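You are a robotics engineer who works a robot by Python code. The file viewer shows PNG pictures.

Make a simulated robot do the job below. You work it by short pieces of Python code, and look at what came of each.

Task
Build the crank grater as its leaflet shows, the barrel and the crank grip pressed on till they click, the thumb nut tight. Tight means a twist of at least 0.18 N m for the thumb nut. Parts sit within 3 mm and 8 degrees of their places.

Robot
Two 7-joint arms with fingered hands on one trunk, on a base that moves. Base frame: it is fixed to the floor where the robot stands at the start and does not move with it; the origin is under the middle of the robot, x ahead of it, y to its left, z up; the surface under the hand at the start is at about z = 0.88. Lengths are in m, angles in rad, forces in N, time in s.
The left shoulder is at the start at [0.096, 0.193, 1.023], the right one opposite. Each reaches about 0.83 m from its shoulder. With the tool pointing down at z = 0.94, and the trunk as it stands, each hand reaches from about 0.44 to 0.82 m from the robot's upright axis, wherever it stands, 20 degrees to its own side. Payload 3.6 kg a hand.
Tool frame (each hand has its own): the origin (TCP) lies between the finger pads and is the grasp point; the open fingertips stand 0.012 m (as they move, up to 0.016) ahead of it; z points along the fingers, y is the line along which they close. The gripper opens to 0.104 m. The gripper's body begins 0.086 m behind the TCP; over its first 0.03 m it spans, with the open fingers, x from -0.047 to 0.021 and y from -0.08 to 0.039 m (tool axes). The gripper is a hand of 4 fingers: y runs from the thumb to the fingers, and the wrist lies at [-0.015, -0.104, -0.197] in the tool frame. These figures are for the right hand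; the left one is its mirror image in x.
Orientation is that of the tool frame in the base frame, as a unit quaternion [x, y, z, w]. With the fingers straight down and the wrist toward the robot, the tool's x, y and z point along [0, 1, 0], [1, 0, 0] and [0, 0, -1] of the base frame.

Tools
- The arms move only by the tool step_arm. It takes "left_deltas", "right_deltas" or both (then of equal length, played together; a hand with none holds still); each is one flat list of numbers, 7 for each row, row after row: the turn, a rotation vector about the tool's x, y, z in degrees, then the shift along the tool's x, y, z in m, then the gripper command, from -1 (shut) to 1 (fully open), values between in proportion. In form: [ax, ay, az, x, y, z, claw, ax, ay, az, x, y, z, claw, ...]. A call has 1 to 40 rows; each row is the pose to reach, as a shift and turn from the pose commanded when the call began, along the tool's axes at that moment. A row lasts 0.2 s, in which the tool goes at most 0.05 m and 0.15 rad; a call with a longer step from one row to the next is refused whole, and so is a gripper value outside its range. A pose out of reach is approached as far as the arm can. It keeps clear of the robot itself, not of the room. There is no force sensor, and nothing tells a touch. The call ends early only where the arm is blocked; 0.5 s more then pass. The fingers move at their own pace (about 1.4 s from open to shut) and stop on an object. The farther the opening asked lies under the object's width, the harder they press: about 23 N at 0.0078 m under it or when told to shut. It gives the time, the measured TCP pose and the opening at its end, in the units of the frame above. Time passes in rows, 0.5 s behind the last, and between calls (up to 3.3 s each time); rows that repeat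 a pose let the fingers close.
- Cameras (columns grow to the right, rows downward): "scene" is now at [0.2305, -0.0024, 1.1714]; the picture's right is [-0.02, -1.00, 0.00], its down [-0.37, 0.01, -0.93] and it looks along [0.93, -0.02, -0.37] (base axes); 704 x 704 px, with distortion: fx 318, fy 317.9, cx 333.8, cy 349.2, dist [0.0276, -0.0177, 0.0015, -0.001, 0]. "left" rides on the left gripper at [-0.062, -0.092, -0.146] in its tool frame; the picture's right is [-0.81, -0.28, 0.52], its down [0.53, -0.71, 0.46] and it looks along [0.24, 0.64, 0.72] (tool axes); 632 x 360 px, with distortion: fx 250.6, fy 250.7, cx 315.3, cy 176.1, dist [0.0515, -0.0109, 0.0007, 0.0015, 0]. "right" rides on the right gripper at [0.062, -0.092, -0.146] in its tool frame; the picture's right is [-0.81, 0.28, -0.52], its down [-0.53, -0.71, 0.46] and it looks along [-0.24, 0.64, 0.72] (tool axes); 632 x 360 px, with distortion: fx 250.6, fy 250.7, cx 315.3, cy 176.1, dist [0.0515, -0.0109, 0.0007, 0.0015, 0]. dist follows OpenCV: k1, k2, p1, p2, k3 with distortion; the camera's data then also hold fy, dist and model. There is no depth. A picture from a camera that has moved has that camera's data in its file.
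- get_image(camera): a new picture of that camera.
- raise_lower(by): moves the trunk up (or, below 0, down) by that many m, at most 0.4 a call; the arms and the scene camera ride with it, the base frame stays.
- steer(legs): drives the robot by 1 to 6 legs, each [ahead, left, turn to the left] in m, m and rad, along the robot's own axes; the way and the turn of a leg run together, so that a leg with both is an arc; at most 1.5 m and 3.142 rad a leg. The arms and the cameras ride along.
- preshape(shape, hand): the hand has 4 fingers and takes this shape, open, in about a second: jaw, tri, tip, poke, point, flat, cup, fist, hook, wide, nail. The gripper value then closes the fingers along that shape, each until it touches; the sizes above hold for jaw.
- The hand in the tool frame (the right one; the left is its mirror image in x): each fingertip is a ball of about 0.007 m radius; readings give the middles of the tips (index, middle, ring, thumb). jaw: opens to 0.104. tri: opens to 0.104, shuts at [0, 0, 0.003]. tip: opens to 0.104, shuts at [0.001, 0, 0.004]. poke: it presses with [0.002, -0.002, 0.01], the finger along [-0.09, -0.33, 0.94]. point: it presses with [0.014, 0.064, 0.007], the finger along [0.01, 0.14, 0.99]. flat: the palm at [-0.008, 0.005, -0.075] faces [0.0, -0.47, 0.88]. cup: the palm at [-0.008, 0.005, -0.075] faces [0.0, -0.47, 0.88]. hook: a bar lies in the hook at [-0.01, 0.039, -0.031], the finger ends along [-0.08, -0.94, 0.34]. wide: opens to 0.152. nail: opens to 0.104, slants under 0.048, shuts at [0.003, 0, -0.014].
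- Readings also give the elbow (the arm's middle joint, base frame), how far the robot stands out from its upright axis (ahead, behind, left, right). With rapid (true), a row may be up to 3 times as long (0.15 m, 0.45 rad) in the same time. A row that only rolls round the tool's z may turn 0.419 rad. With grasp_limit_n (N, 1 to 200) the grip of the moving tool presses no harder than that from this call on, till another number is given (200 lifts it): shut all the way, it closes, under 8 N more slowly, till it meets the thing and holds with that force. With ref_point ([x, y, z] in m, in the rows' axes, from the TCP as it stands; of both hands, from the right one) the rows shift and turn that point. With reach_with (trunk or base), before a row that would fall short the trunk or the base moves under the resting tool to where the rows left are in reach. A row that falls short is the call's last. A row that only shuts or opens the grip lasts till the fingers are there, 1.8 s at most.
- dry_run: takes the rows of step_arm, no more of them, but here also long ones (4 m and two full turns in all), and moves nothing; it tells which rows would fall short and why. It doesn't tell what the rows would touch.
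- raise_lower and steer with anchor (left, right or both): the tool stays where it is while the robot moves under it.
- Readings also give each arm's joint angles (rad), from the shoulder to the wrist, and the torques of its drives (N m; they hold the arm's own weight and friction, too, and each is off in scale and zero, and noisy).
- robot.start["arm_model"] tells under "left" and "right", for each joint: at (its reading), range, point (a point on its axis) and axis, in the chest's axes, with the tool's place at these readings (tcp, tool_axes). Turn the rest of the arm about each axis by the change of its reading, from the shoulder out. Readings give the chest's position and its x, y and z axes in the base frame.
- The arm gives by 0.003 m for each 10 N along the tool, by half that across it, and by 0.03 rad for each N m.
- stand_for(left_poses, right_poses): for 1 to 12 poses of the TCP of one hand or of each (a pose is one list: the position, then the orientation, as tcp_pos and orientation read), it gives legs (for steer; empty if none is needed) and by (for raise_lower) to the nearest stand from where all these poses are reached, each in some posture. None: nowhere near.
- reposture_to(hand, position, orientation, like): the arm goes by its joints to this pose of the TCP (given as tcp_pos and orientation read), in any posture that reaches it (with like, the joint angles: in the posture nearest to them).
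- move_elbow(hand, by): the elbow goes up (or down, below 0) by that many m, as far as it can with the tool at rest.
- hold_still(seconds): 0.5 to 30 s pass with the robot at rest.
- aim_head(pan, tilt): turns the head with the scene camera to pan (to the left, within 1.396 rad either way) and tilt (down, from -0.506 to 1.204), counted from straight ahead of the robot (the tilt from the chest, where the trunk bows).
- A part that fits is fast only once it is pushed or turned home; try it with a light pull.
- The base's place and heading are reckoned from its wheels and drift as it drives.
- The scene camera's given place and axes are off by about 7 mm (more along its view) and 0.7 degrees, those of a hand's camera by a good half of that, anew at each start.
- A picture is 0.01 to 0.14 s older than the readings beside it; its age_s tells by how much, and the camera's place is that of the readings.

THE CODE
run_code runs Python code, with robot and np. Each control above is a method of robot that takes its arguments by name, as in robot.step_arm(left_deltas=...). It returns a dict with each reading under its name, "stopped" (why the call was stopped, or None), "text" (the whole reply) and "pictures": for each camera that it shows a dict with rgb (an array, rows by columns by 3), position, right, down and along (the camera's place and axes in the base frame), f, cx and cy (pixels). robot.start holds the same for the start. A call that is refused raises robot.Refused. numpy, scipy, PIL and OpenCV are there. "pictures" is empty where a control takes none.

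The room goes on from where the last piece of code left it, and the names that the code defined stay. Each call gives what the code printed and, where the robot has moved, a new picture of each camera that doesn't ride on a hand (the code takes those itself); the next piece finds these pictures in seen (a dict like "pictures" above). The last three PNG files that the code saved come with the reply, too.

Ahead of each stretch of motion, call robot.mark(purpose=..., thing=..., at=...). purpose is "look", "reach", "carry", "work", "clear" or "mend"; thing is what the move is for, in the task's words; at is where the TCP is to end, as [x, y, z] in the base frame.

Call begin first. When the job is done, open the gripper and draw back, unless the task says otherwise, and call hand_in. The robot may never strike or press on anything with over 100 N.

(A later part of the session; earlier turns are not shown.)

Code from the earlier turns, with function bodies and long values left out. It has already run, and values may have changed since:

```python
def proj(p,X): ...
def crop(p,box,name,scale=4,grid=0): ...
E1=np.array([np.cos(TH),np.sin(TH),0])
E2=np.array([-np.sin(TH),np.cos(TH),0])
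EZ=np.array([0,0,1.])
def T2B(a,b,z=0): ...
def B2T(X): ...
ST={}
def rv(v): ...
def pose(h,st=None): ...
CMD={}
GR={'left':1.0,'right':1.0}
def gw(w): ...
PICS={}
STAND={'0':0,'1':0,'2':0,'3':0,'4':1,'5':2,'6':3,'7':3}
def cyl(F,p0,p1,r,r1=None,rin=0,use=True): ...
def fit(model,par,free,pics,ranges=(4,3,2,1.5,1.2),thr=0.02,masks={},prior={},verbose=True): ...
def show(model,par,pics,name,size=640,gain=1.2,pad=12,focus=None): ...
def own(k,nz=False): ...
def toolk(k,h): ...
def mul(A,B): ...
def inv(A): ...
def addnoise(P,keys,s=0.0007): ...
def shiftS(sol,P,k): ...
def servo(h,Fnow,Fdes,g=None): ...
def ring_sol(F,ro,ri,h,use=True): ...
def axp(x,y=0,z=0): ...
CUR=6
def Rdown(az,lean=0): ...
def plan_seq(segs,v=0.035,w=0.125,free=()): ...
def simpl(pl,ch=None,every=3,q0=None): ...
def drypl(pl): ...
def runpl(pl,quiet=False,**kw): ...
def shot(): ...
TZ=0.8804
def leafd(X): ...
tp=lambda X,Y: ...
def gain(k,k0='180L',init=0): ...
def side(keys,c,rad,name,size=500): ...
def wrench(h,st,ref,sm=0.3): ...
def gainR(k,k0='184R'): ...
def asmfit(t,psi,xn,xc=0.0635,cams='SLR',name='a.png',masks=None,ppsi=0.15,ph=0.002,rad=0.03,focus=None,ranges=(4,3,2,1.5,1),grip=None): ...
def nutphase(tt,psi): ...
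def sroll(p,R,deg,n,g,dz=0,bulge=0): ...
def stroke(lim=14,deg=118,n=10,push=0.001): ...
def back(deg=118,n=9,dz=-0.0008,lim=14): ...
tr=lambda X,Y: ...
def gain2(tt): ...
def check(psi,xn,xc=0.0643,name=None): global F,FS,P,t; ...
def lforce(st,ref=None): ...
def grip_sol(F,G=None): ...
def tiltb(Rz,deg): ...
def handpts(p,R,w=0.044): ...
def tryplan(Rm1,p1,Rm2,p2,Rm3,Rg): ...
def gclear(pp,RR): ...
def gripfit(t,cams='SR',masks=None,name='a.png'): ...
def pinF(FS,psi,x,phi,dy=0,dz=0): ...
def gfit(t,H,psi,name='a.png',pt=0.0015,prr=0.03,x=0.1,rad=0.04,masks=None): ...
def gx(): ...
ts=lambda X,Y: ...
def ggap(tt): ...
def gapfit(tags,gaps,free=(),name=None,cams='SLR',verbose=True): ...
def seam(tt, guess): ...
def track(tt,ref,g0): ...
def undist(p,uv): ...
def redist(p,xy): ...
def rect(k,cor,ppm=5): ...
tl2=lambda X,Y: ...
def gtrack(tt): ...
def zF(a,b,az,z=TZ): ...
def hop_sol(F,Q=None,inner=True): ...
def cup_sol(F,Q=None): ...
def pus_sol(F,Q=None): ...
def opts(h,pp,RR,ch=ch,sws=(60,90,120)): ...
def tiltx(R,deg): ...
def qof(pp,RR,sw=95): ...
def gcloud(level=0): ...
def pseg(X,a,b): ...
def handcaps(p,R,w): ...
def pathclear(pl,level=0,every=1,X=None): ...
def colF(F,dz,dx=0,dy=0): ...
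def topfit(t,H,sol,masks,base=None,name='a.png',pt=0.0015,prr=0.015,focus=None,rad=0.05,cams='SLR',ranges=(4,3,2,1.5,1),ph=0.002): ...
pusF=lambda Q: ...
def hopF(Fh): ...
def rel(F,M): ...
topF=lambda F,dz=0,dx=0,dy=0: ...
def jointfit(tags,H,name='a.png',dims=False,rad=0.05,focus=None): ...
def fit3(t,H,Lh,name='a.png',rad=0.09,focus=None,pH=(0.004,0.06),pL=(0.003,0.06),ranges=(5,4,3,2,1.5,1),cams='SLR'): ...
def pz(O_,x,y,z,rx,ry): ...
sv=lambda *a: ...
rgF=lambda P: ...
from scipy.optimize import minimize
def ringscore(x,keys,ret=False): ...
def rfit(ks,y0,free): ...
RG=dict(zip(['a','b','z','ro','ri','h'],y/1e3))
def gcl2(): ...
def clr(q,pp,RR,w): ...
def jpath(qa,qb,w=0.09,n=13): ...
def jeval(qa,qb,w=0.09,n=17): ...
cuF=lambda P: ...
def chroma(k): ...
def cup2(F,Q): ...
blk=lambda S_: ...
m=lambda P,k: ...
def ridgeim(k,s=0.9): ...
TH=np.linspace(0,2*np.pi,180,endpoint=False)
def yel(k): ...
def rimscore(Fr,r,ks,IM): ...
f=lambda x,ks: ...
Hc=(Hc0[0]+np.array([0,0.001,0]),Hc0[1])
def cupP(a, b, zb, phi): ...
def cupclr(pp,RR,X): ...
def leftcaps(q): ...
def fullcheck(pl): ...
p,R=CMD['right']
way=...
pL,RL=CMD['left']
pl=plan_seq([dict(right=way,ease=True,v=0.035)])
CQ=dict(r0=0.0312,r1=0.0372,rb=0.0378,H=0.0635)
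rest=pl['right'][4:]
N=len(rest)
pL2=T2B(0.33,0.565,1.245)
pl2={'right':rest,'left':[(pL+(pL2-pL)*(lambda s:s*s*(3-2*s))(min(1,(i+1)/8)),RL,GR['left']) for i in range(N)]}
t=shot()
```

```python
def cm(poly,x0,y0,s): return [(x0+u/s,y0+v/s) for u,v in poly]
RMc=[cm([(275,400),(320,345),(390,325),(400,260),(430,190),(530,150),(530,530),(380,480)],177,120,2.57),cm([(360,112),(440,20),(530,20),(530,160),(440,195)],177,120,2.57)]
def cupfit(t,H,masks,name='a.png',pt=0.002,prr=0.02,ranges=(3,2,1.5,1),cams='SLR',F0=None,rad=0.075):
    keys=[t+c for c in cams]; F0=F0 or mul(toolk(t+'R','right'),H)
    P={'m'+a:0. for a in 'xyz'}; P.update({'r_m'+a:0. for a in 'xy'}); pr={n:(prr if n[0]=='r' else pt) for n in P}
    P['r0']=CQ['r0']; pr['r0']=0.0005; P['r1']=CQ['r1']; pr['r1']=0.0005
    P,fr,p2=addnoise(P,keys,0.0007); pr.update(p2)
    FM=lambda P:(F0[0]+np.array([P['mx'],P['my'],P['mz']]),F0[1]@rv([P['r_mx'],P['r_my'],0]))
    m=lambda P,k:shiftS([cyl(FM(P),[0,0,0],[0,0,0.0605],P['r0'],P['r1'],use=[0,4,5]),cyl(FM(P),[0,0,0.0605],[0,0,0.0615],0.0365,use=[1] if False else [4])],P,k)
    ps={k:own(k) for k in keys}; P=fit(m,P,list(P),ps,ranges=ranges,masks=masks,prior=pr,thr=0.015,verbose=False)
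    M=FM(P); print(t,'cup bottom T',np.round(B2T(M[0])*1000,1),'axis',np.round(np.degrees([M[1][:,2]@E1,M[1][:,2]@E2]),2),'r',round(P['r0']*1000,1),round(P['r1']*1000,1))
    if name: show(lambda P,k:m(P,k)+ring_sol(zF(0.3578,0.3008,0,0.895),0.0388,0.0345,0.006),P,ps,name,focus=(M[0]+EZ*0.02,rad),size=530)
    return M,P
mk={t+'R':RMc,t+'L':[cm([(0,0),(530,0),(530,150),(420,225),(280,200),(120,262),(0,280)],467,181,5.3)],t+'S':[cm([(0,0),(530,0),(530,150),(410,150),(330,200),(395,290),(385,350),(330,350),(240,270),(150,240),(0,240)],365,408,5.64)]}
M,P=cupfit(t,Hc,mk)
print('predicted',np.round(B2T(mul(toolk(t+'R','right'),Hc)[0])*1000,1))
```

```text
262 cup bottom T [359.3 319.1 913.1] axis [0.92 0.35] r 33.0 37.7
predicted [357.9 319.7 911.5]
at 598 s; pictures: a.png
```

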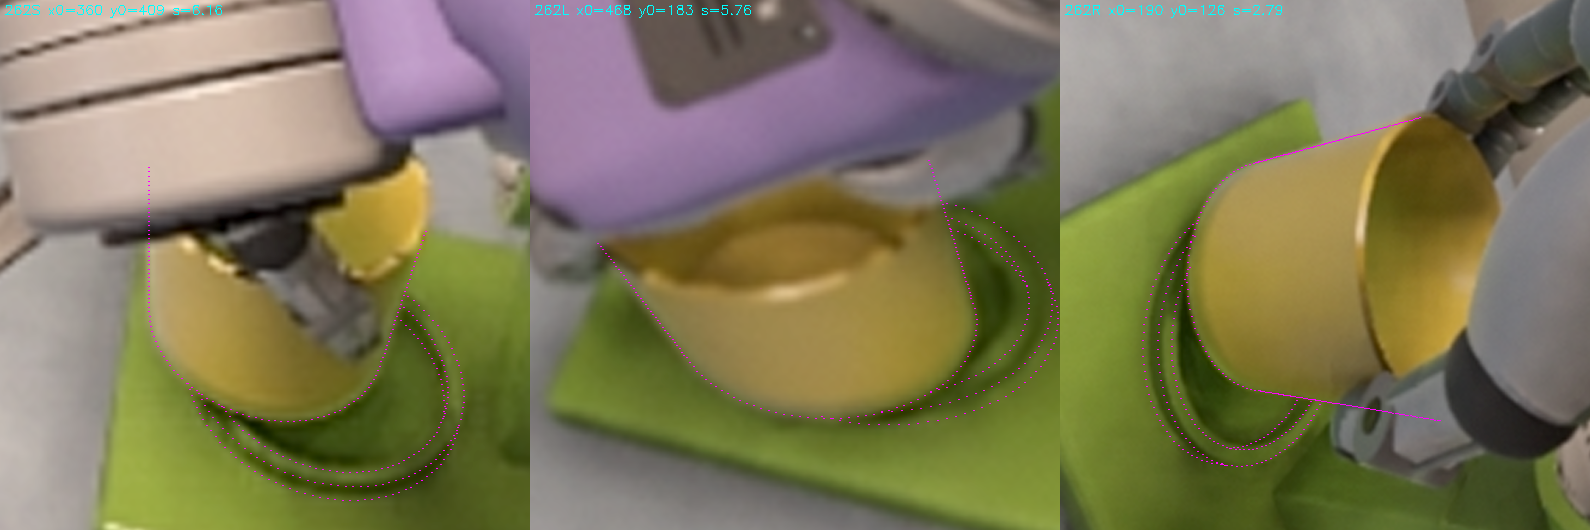

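```python
Hc=mul(inv(toolk(t+'R','right')),M)
def upr(M,a,b,z):
    ax=np.cross(M[1][:,2],EZ); return (T2B(a,b,z),rv(ax)@M[1])
pl=plan_seq([dict(right=[servo('right',M,upr(M,0.358,0.304,0.909)),servo('right',M,upr(M,0.358,0.3008,0.9055))],n=4,ease=True)])
fullcheck(pl)
r=runpl(pl,grasp_limit_n=10); refR=ST
t=shot()
def shiftmask(polys,k0,k1,X0,X1):
    d=proj(own(k1),X1)[0]-proj(own(k0),X0)[0]; return [[(x+d[0],y+d[1]) for x,y in pg] for pg in polys]
def masks_now(t):
    X0=toolk('262R','right')[0]+EZ*0.03; X1=toolk(t+'R','right')[0]+EZ*0.03
    return {t+'R':RMc,t+'L':shiftmask(mk['262L'],'262L',t+'L',X0,X1),t+'S':shiftmask(mk['262S'],'262S',t+'S',X0,X1)}
CQ['r0']=0.0328; CQ['r1']=0.0377
M,P=cupfit(t,Hc,masks_now(t),pt=0.001,prr=0.01,ranges=(2,1.5,1),rad=0.06)
print('predicted',np.round(B2T(mul(toolk(t+'R','right'),Hc)[0])*1000,1))
```

```text
0 [0.355 0.317 0.965] [ 2.1  0.6 -2.   2.   0.7 -1.5  1.3] e0.000 clr (33, 113, 33) cup 12 left 0.189 leaf 0.23
1 [0.354 0.309 0.963] [ 2.1  0.6 -2.   2.   0.7 -1.5  1.3] e0.000 clr (25, 107, 28) cup 11 left 0.197 leaf 0.23
2 [0.353 0.304 0.961] [ 2.1  0.6 -2.   2.   0.7 -1.5  1.3] e0.000 clr (20, 103, 23) cup 13 left 0.204 leaf 0.24
3 [0.353 0.302 0.959] [ 2.1  0.6 -2.   2.   0.7 -1.5  1.3] e0.000 clr (18, 101, 21) cup 12 left 0.206 leaf 0.24
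left T [0.3306 0.5625 1.245 ] cmd-meas mm [-0.6  2.5  0. ] 0.37deg w 0.0 q [1.747, 0.656, -0.77, 1.527, 1.635, -1.18, -0.269] elb [-0.022  0.752  1.206] leaf 0.236
right T [0.3535 0.3029 0.959 ] cmd-meas mm [-0.2 -0.7 -0.4] 0.41deg w 0.074 q [2.044, 0.642, -2.035, 2.002, 0.689, -1.482, 1.285] elb [0.225 0.069 1.25 ] leaf 0.309
263 cup bottom T [358.6 300.7 906.3] axis [-0.1   0.08] r 33.1 38.0
predicted [358.2 300.7 906.8]
at 599 s; pictures: scene, a.png
```

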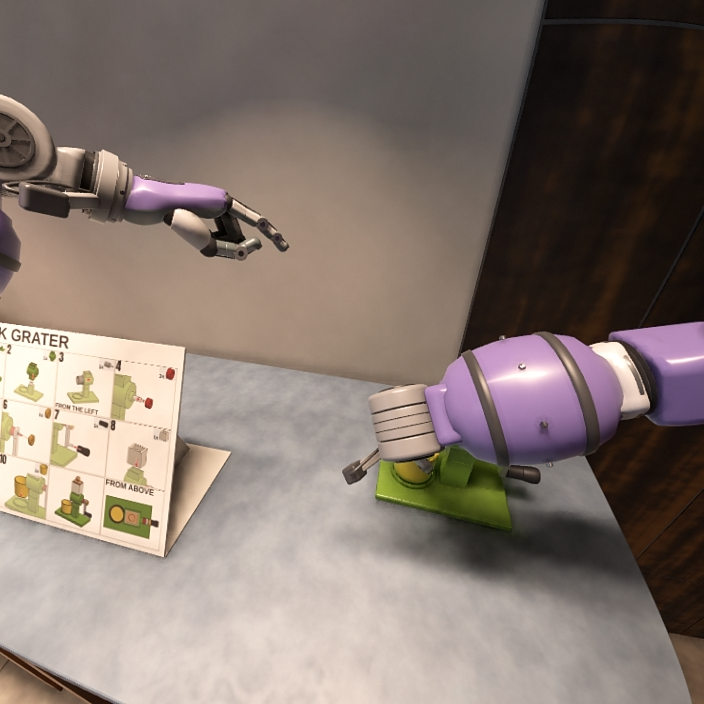

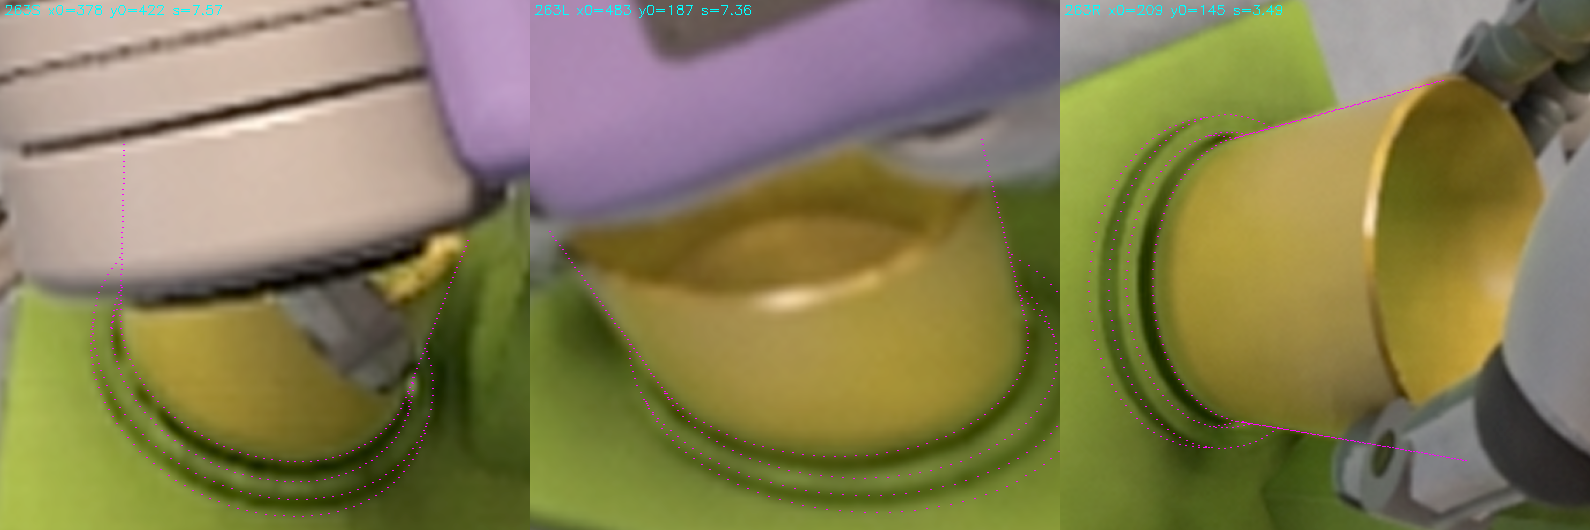

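```python
p,R=CMD['right']
pl=plan_seq([dict(right=[(p-EZ*0.0115-E1*0.0004,R,-1)],n=5,ease=True)])
r=runpl(pl,grasp_limit_n=10)
print(wrench('right',ST,refR)[:2])
t=shot()
M,P=cupfit(t,Hc,masks_now(t),pt=0.001,prr=0.01,ranges=(2,1.5,1),rad=0.06)
print('predicted',np.round(B2T(mul(toolk(t+'R','right'),Hc)[0])*1000,1))
```

```text
left T [0.3303 0.5626 1.2449] cmd-meas mm [-0.3  2.4  0.1] 0.52deg w 0.0 q [1.745, 0.656, -0.77, 1.527, 1.635, -1.18, -0.269] elb [-0.022  0.752  1.206] leaf 0.236
right T [0.354  0.3015 0.9492] cmd-meas mm [-1.1  0.8 -2.1] 0.24deg w 0.0747 q [2.018, 0.635, -2.042, 1.991, 0.656, -1.48, 1.302] elb [0.226 0.072 1.243] leaf 0.308
(array([-0.3, -0.1, -4.8]), array([-0.21, -0.08, -0.01]))
264 cup bottom T [358.4 302.1 896.7] axis [-0.42 -0.24] r 33.4 37.7
predicted [358.1 301.4 897.4]
at 601 s; pictures: scene, a.png
```

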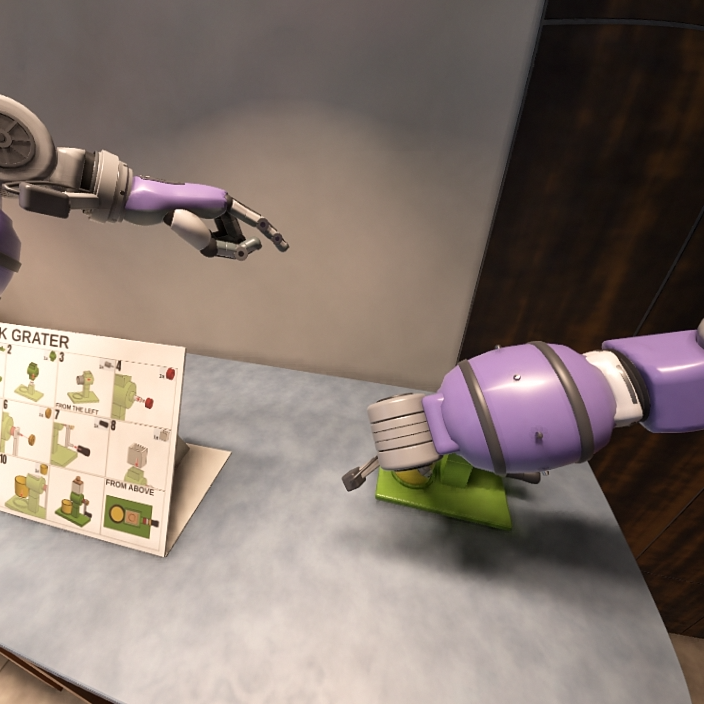

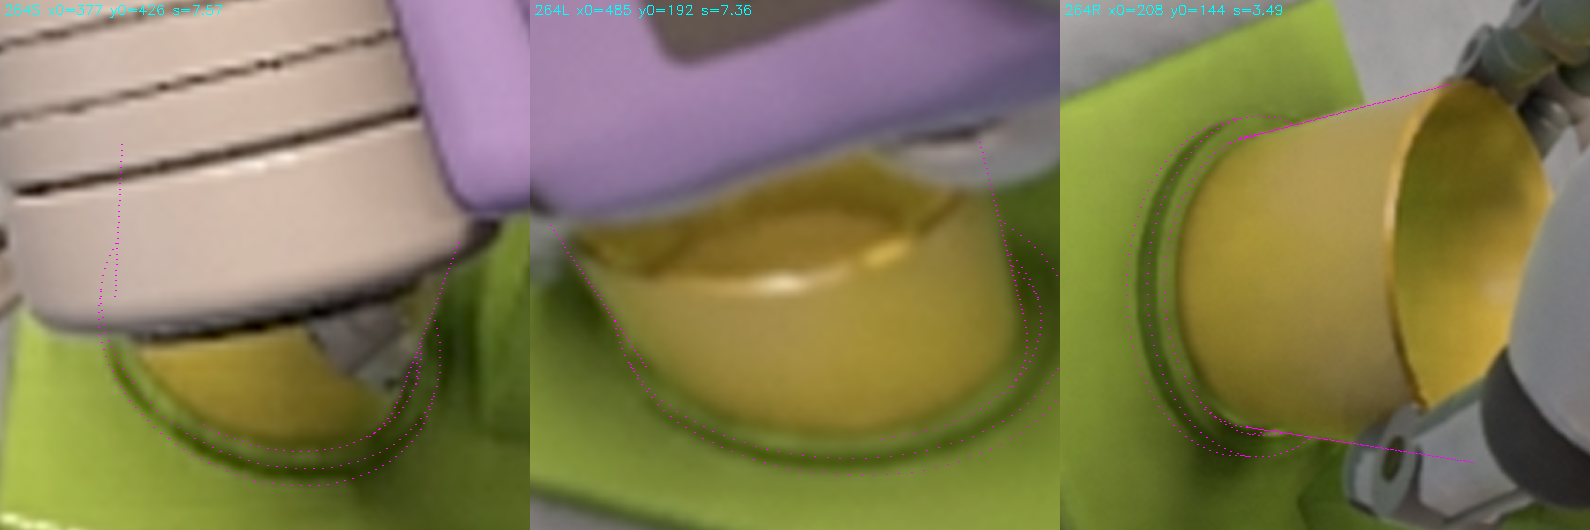

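```python
p,R=CMD['right']; p0=p+EZ*0.0015; gC=gw(0.096)
way=[(p0-R[:,2]*0.045+E2*0.008,R,gC,0.02),(T2B(0.315,0.355,1.07),tiltx(Rdown(25),24),gC),(T2B(0.27,0.345,1.19),tiltx(Rdown(20),6),gC)]
pl=plan_seq([dict(right=[(p0,R,-1)],n=1),dict(right=[(p0,R,gC)],n=1),dict(right=way,ease=True)])
fullcheck(pl); print(drypl(pl))
Xc=M[0]+np.array([[r_*np.cos(a_),r_*np.sin(a_),z_] for a_ in TH[::4] for r_,z_ in((0.038,0.061),(0.0365,0.045),(0.035,0.03))])
print([int(1000*min(pseg(Xc,a,b).min()-r_ for a,b,r_ in handcaps(pp,RR,0.096))) for pp,RR,g in pl['right'][1:]])
```

```text
0 [0.353 0.302 0.949] [ 2.   0.6 -2.   2.   0.7 -1.5  1.3] e0.000 clr (18, 99, 21) cup 11 left 0.210 leaf 0.24
1 [0.353 0.302 0.949] [ 2.   0.6 -2.   2.   0.7 -1.5  1.3] e0.000 clr (18, 99, 21) cup 11 left 0.210 leaf 0.24
2 [0.351 0.308 0.957] [ 2.   0.6 -2.   2.   0.7 -1.5  1.3] e0.000 clr (24, 106, 27) cup 17 left 0.203 leaf 0.24
3 [0.347 0.318 0.971] [ 2.1  0.6 -2.   2.   0.7 -1.5  1.3] e0.000 clr (34, 120, 37) cup 10 left 0.190 leaf 0.23
4 [0.343 0.329 0.985] [ 2.1  0.6 -2.   2.   0.8 -1.6  1.3] e0.000 clr (47, 130, 41) cup 19 left 0.177 leaf 0.22
5 [0.335 0.338 1.011] [ 2.1  0.6 -1.9  2.   0.8 -1.6  1.3] e0.000 clr (58, 139, 47) cup 28 left 0.167 leaf 0.22
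6 [0.325 0.346 1.04 ] [ 2.2  0.6 -1.9  2.   0.9 -1.6  1.3] e0.000 clr (65, 150, 61) cup 37 left 0.156 leaf 0.22
7 [0.315 0.355 1.069] [ 2.2  0.6 -1.8  2.1  1.  -1.6  1.2] e0.000 clr (75, 167, 76) cup 51 left 0.141 leaf 0.22
8 [0.304 0.353 1.099] [ 2.3  0.6 -1.7  2.1  1.1 -1.6  1.3] e0.000 clr (81, 180, 72) cup 50 left 0.132 leaf 0.23
9 [0.293 0.35  1.128] [ 2.3  0.7 -1.7  2.1  1.2 -1.6  1.3] e0.000 clr (94, 197, 77) cup 51 left 0.127 leaf 0.24
10 [0.282 0.348 1.158] [ 2.3  0.7 -1.6  2.1  1.3 -1.6  1.3] e0.000 clr (113, 218, 91) cup 62 left 0.130 leaf 0.25
11 [0.274 0.346 1.18 ] [ 2.4  0.7 -1.6  2.1  1.3 -1.6  1.3] e0.000 clr (128, 236, 98) cup 74 left 0.130 leaf 0.25
12 [0.27  0.345 1.19 ] [ 2.4  0.8 -1.5  2.1  1.4 -1.6  1.3] e0.000 clr (134, 244, 102) cup 81 left 0.130 leaf 0.26
True
[4, 3, 11, 23, 46, 74, 103, 131, 160, 189, 211, 221]
at 601 s; pictures: scene
```

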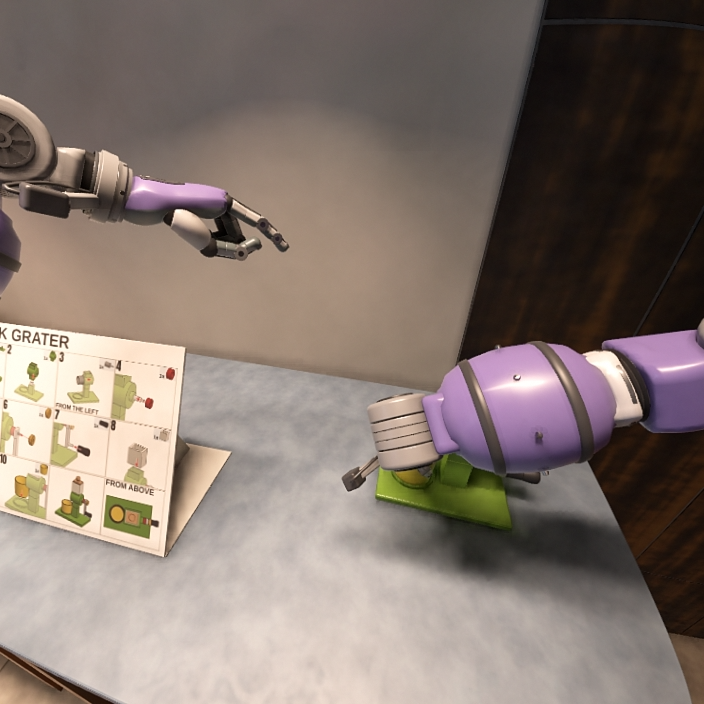

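```python
gC=gw(0.102)
pEnd=T2B(0.27,0.345,1.19)
robot.mark(purpose='clear',thing='cup',at=[float(x) for x in pEnd])
runpl(plan_seq([dict(right=[(p0,R,-1)],n=1),dict(right=[(p0,R,gC)],n=1)]),quiet=True,grasp_limit_n=10)
way=[(p0-R[:,2]*0.04+EZ*0.006,R,gC,0.02),(T2B(0.318,0.352,1.07),tiltx(Rdown(25),24),gC),(pEnd,tiltx(Rdown(20),6),gC)]
pl=plan_seq([dict(right=way,ease=True)])
pl['left']=[(*CMD['left'],1.0)]*len(pl['right'])
r=runpl(pl,grasp_limit_n=10)
t=shot()
side([t+'S',t+'L',t+'R'],T2B(0.355,0.24,1.0),0.17,'a.png',size=640)
```

```text
left T [0.3305 0.5625 1.2449] cmd-meas mm [-0.5  2.5  0.1] 0.37deg w 0.0 q [1.745, 0.656, -0.77, 1.527, 1.635, -1.18, -0.269] elb [-0.022  0.752  1.206] leaf 0.235
right T [0.2696 0.3451 1.1912] cmd-meas mm [ 0.4 -0.1 -1.2] 0.22deg w 0.0958 q [2.402, 0.754, -1.55, 2.133, 1.377, -1.625, 1.307] elb [0.192 0.03  1.347] leaf 0.423
at 607 s; pictures: scene, a.png
```

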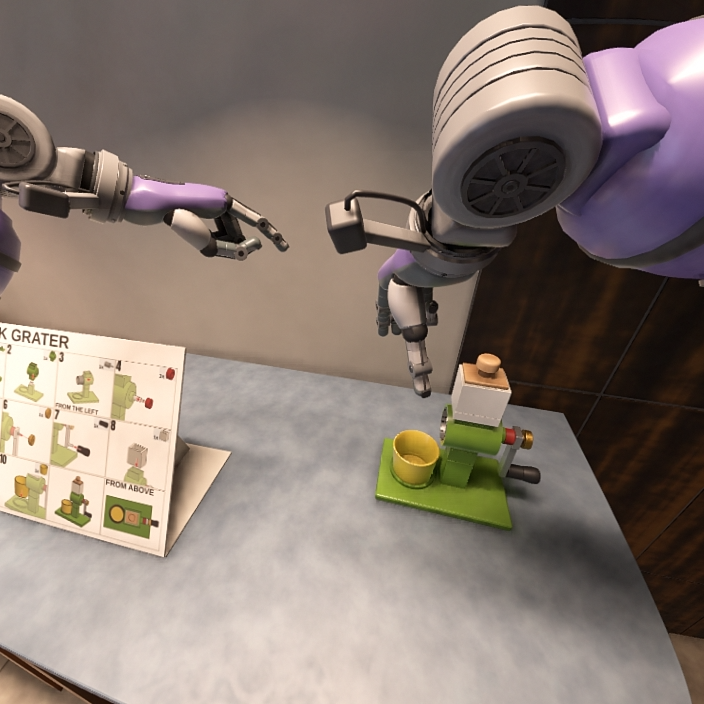

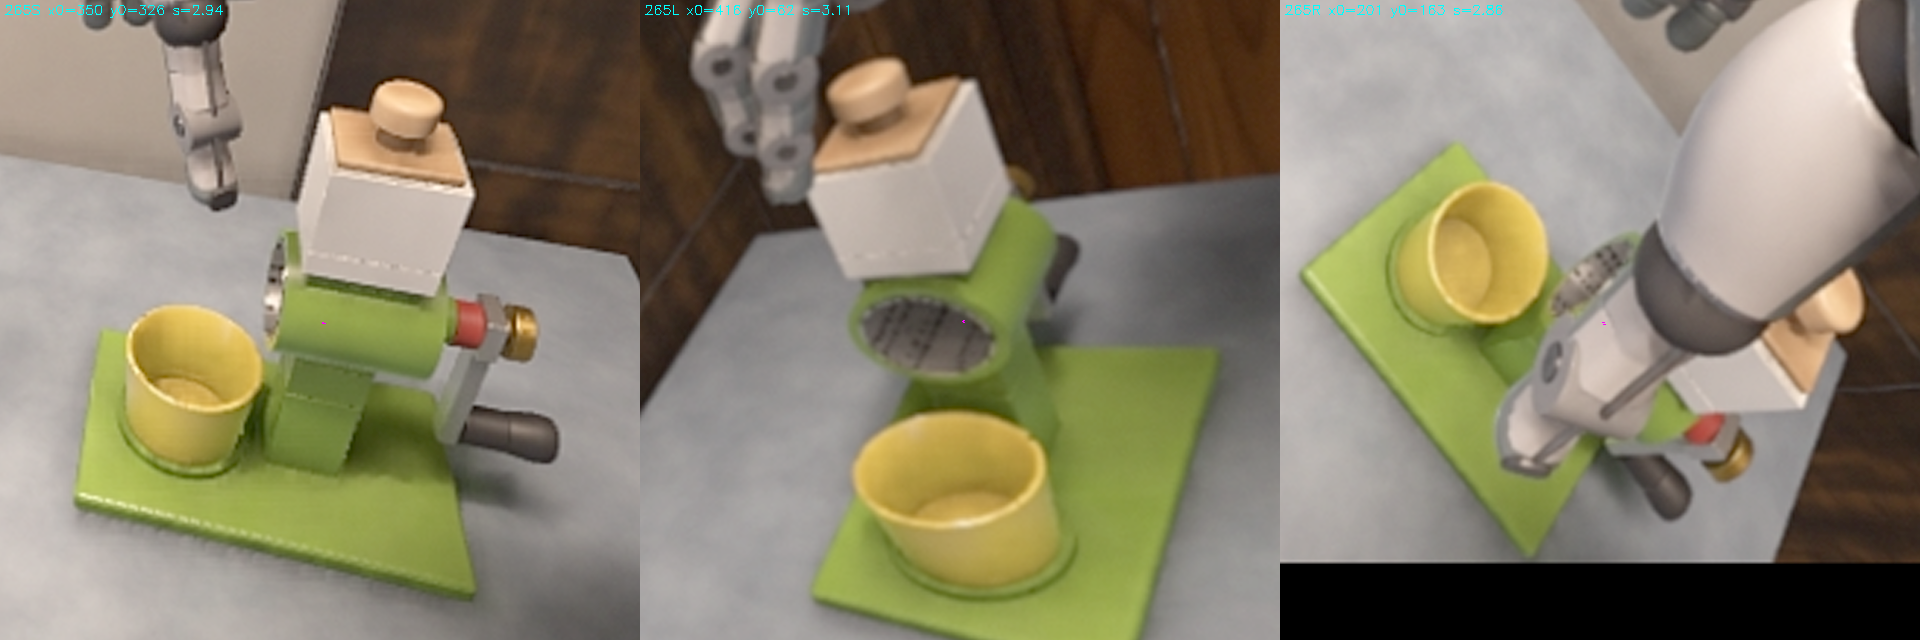

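```python
keys=[t+c for c in 'RLS']
IM={k:ridgeim(k)*(yel(k)>0.2) for k in keys}
x0=np.array([358.3,301,76,36.3])
f=lambda x,ks:-rimscore(zF(x[0]/1e3,x[1]/1e3,0,TZ+x[2]/1e3),x[3]/1e3,ks,IM)
s=minimize(f,x0,args=(keys,),method='Nelder-Mead',options=dict(initial_simplex=x0+np.vstack([np.zeros(4),np.eye(4)*0.7]))); print('cup rim',np.round(s.x,2),'ring',RG['a'],RG['b'])
RM2=[cm([(200,400),(330,220),(380,100),(520,0),(640,0),(640,160),(450,370),(370,420),(270,490),(220,470)],201,163,2.86)]
F,FS,P=asmfit(t,270,0.0745,grip=0.073,cams='SR',masks={t+'R':RM2},name='a.png',rad=0.075,focus=axp(0.06,0,-0.035))
F,FS,P=asmfit('258',270,0.0745,grip=0.073,cams='SR',masks={},name='b.png',rad=0.075,focus=axp(0.06,0,-0.035))
crop(own(t+'S'),(0,320,200,570),'c.png',scale=5);
```

```text
cup rim [357.84 301.54  74.46  36.34] ring 0.35851274207626393 0.3007963259317476
265 ox=0.88 oy=-0.55 oz=-0.24 r_ox=0.32 r_oy=-0.19 r_oz=-0.12 x0=34.30 sy=0.05 sz=-0.26 xc=63.62 xn=72.74 xs=52.37 r_psi=268.10 xg=71.65 | nut-crank gap 0.41
258 ox=2.55 oy=0.75 oz=-0.83 r_ox=0.10 r_oy=0.03 r_oz=0.26 x0=34.94 sy=-0.06 sz=-0.62 xc=64.31 xn=74.09 xs=52.21 r_psi=267.59 xg=74.31 | nut-crank gap 1.06
at 607 s; pictures: a.png, b.png, c.png
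```

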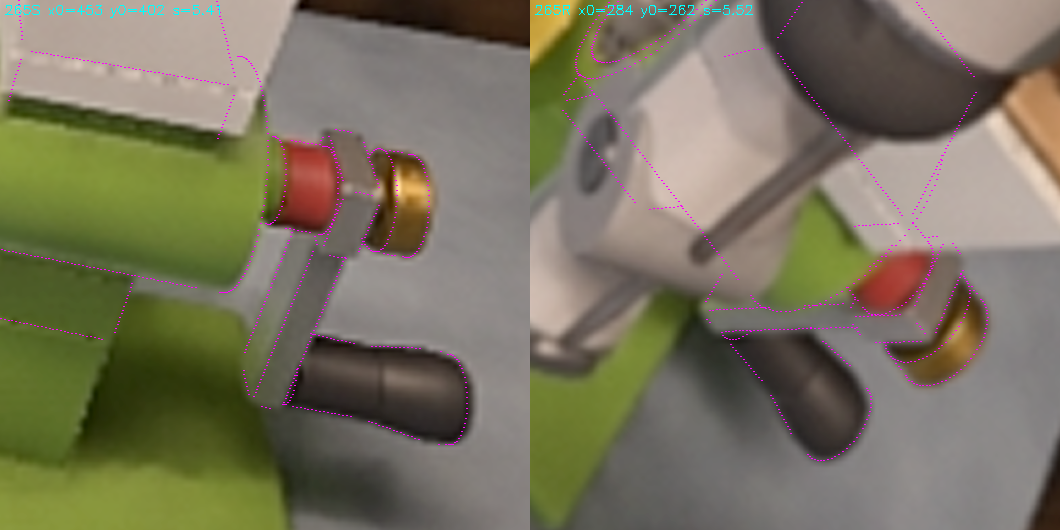

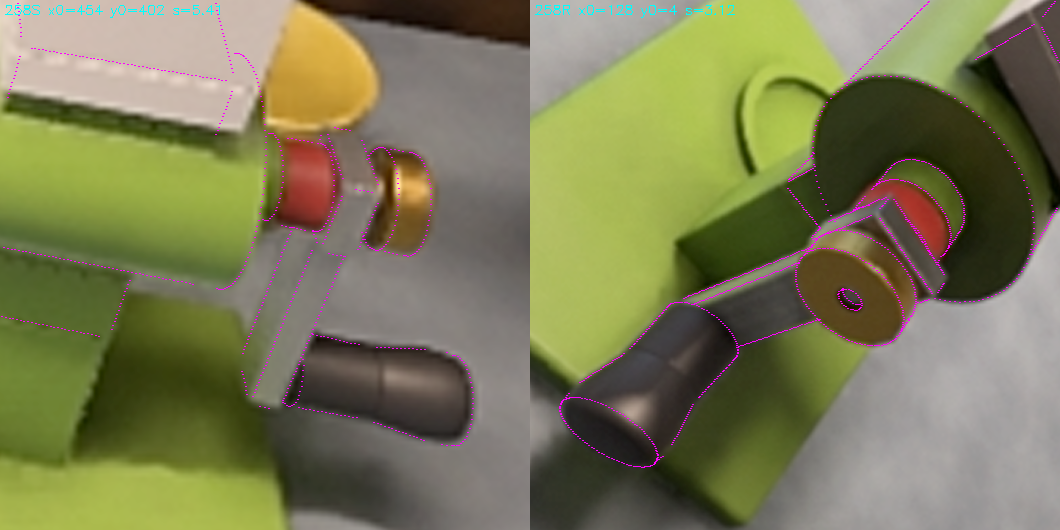

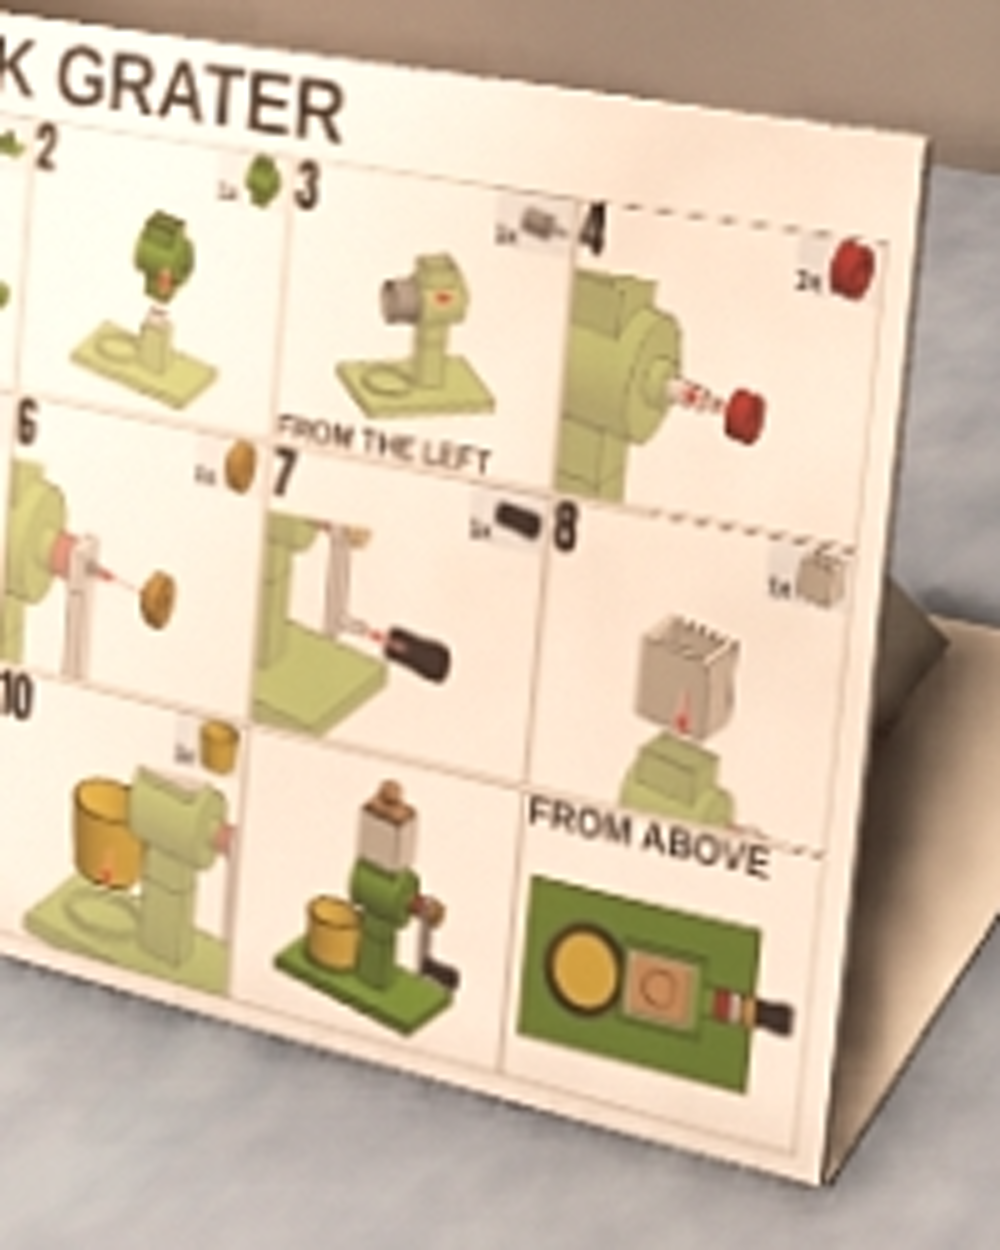

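```python
pS_=own(t+'S')
# label position: intersect its ray with the leaflet using two stands
cands=[]
d=pS_['along']+pS_['right']*(166-pS_['cx'])/pS_['f']+pS_['down']*(375-pS_['cy'])/pS_['f']
ss=np.linspace(0.2,0.8,300); X=pS_['position']+ss[:,None]*d; Xl=X[np.argmin(leafd(X))]; print(B2T(Xl))
for k in PICS:
    try:
        p_=own(k)
        if STAND.get(k[:-1])!=CUR: continue
    except Exception: continue
    z=(Xl-p_['position'])@p_['along']
    if z<0.05: continue
    u=proj(p_,Xl)[0]; h_,w_=p_['rgb'].shape[:2]
    if 25<u[0]<w_-25 and 25<u[1]<h_-25 and p_['rgb'][int(u[1])-8:int(u[1])+8,int(u[0])-8:int(u[0])+8].mean()>150: cands.append((z/p_['f'],k))
cands.sort(); print(cands[:12])
side([k for _,k in cands[:6]],Xl,0.035,'a.png',size=420)
```

```text
[0.2644 0.6683 1.1065]
[(np.float64(0.0005176089784392327), '199L'), (np.float64(0.0011491656036634614), '247R'), (np.float64(0.0012321811298471497), '199S'), (np.float64(0.0012349687509110897), '183S'), (np.float64(0.0012353538218730315), '174S'), (np.float64(0.0012356327170249429), '173S'), (np.float64(0.0012357638818150337), '186S'), (np.float64(0.001236212132237518), '172S'), (np.float64(0.001236241030314257), '185S'), (np.float64(0.0012368576569353773), '188S'), (np.float64(0.001236880858895822), '192S'), (np.float64(0.0012370186008011062), '197S')]
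at 607 s; pictures: a.png
```

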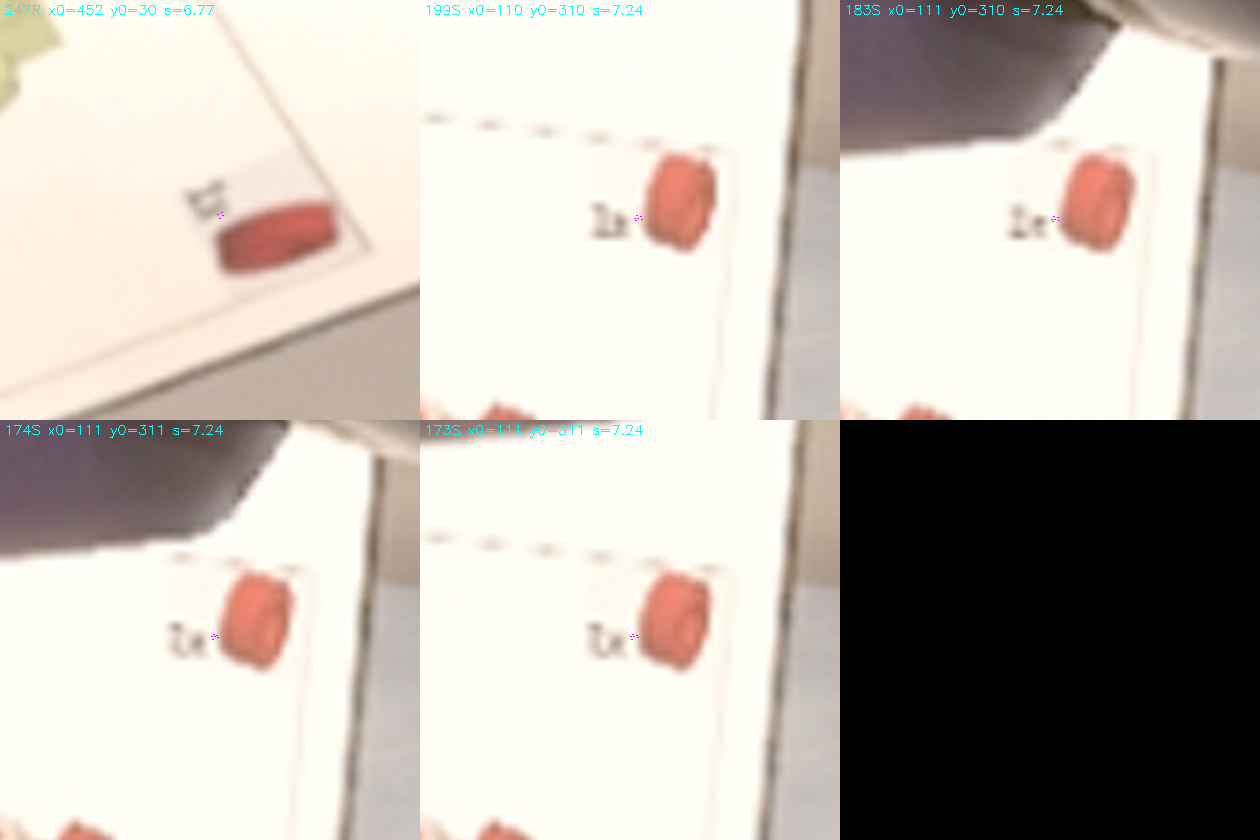

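Request:
hand_in()

```text
Handed in.
```

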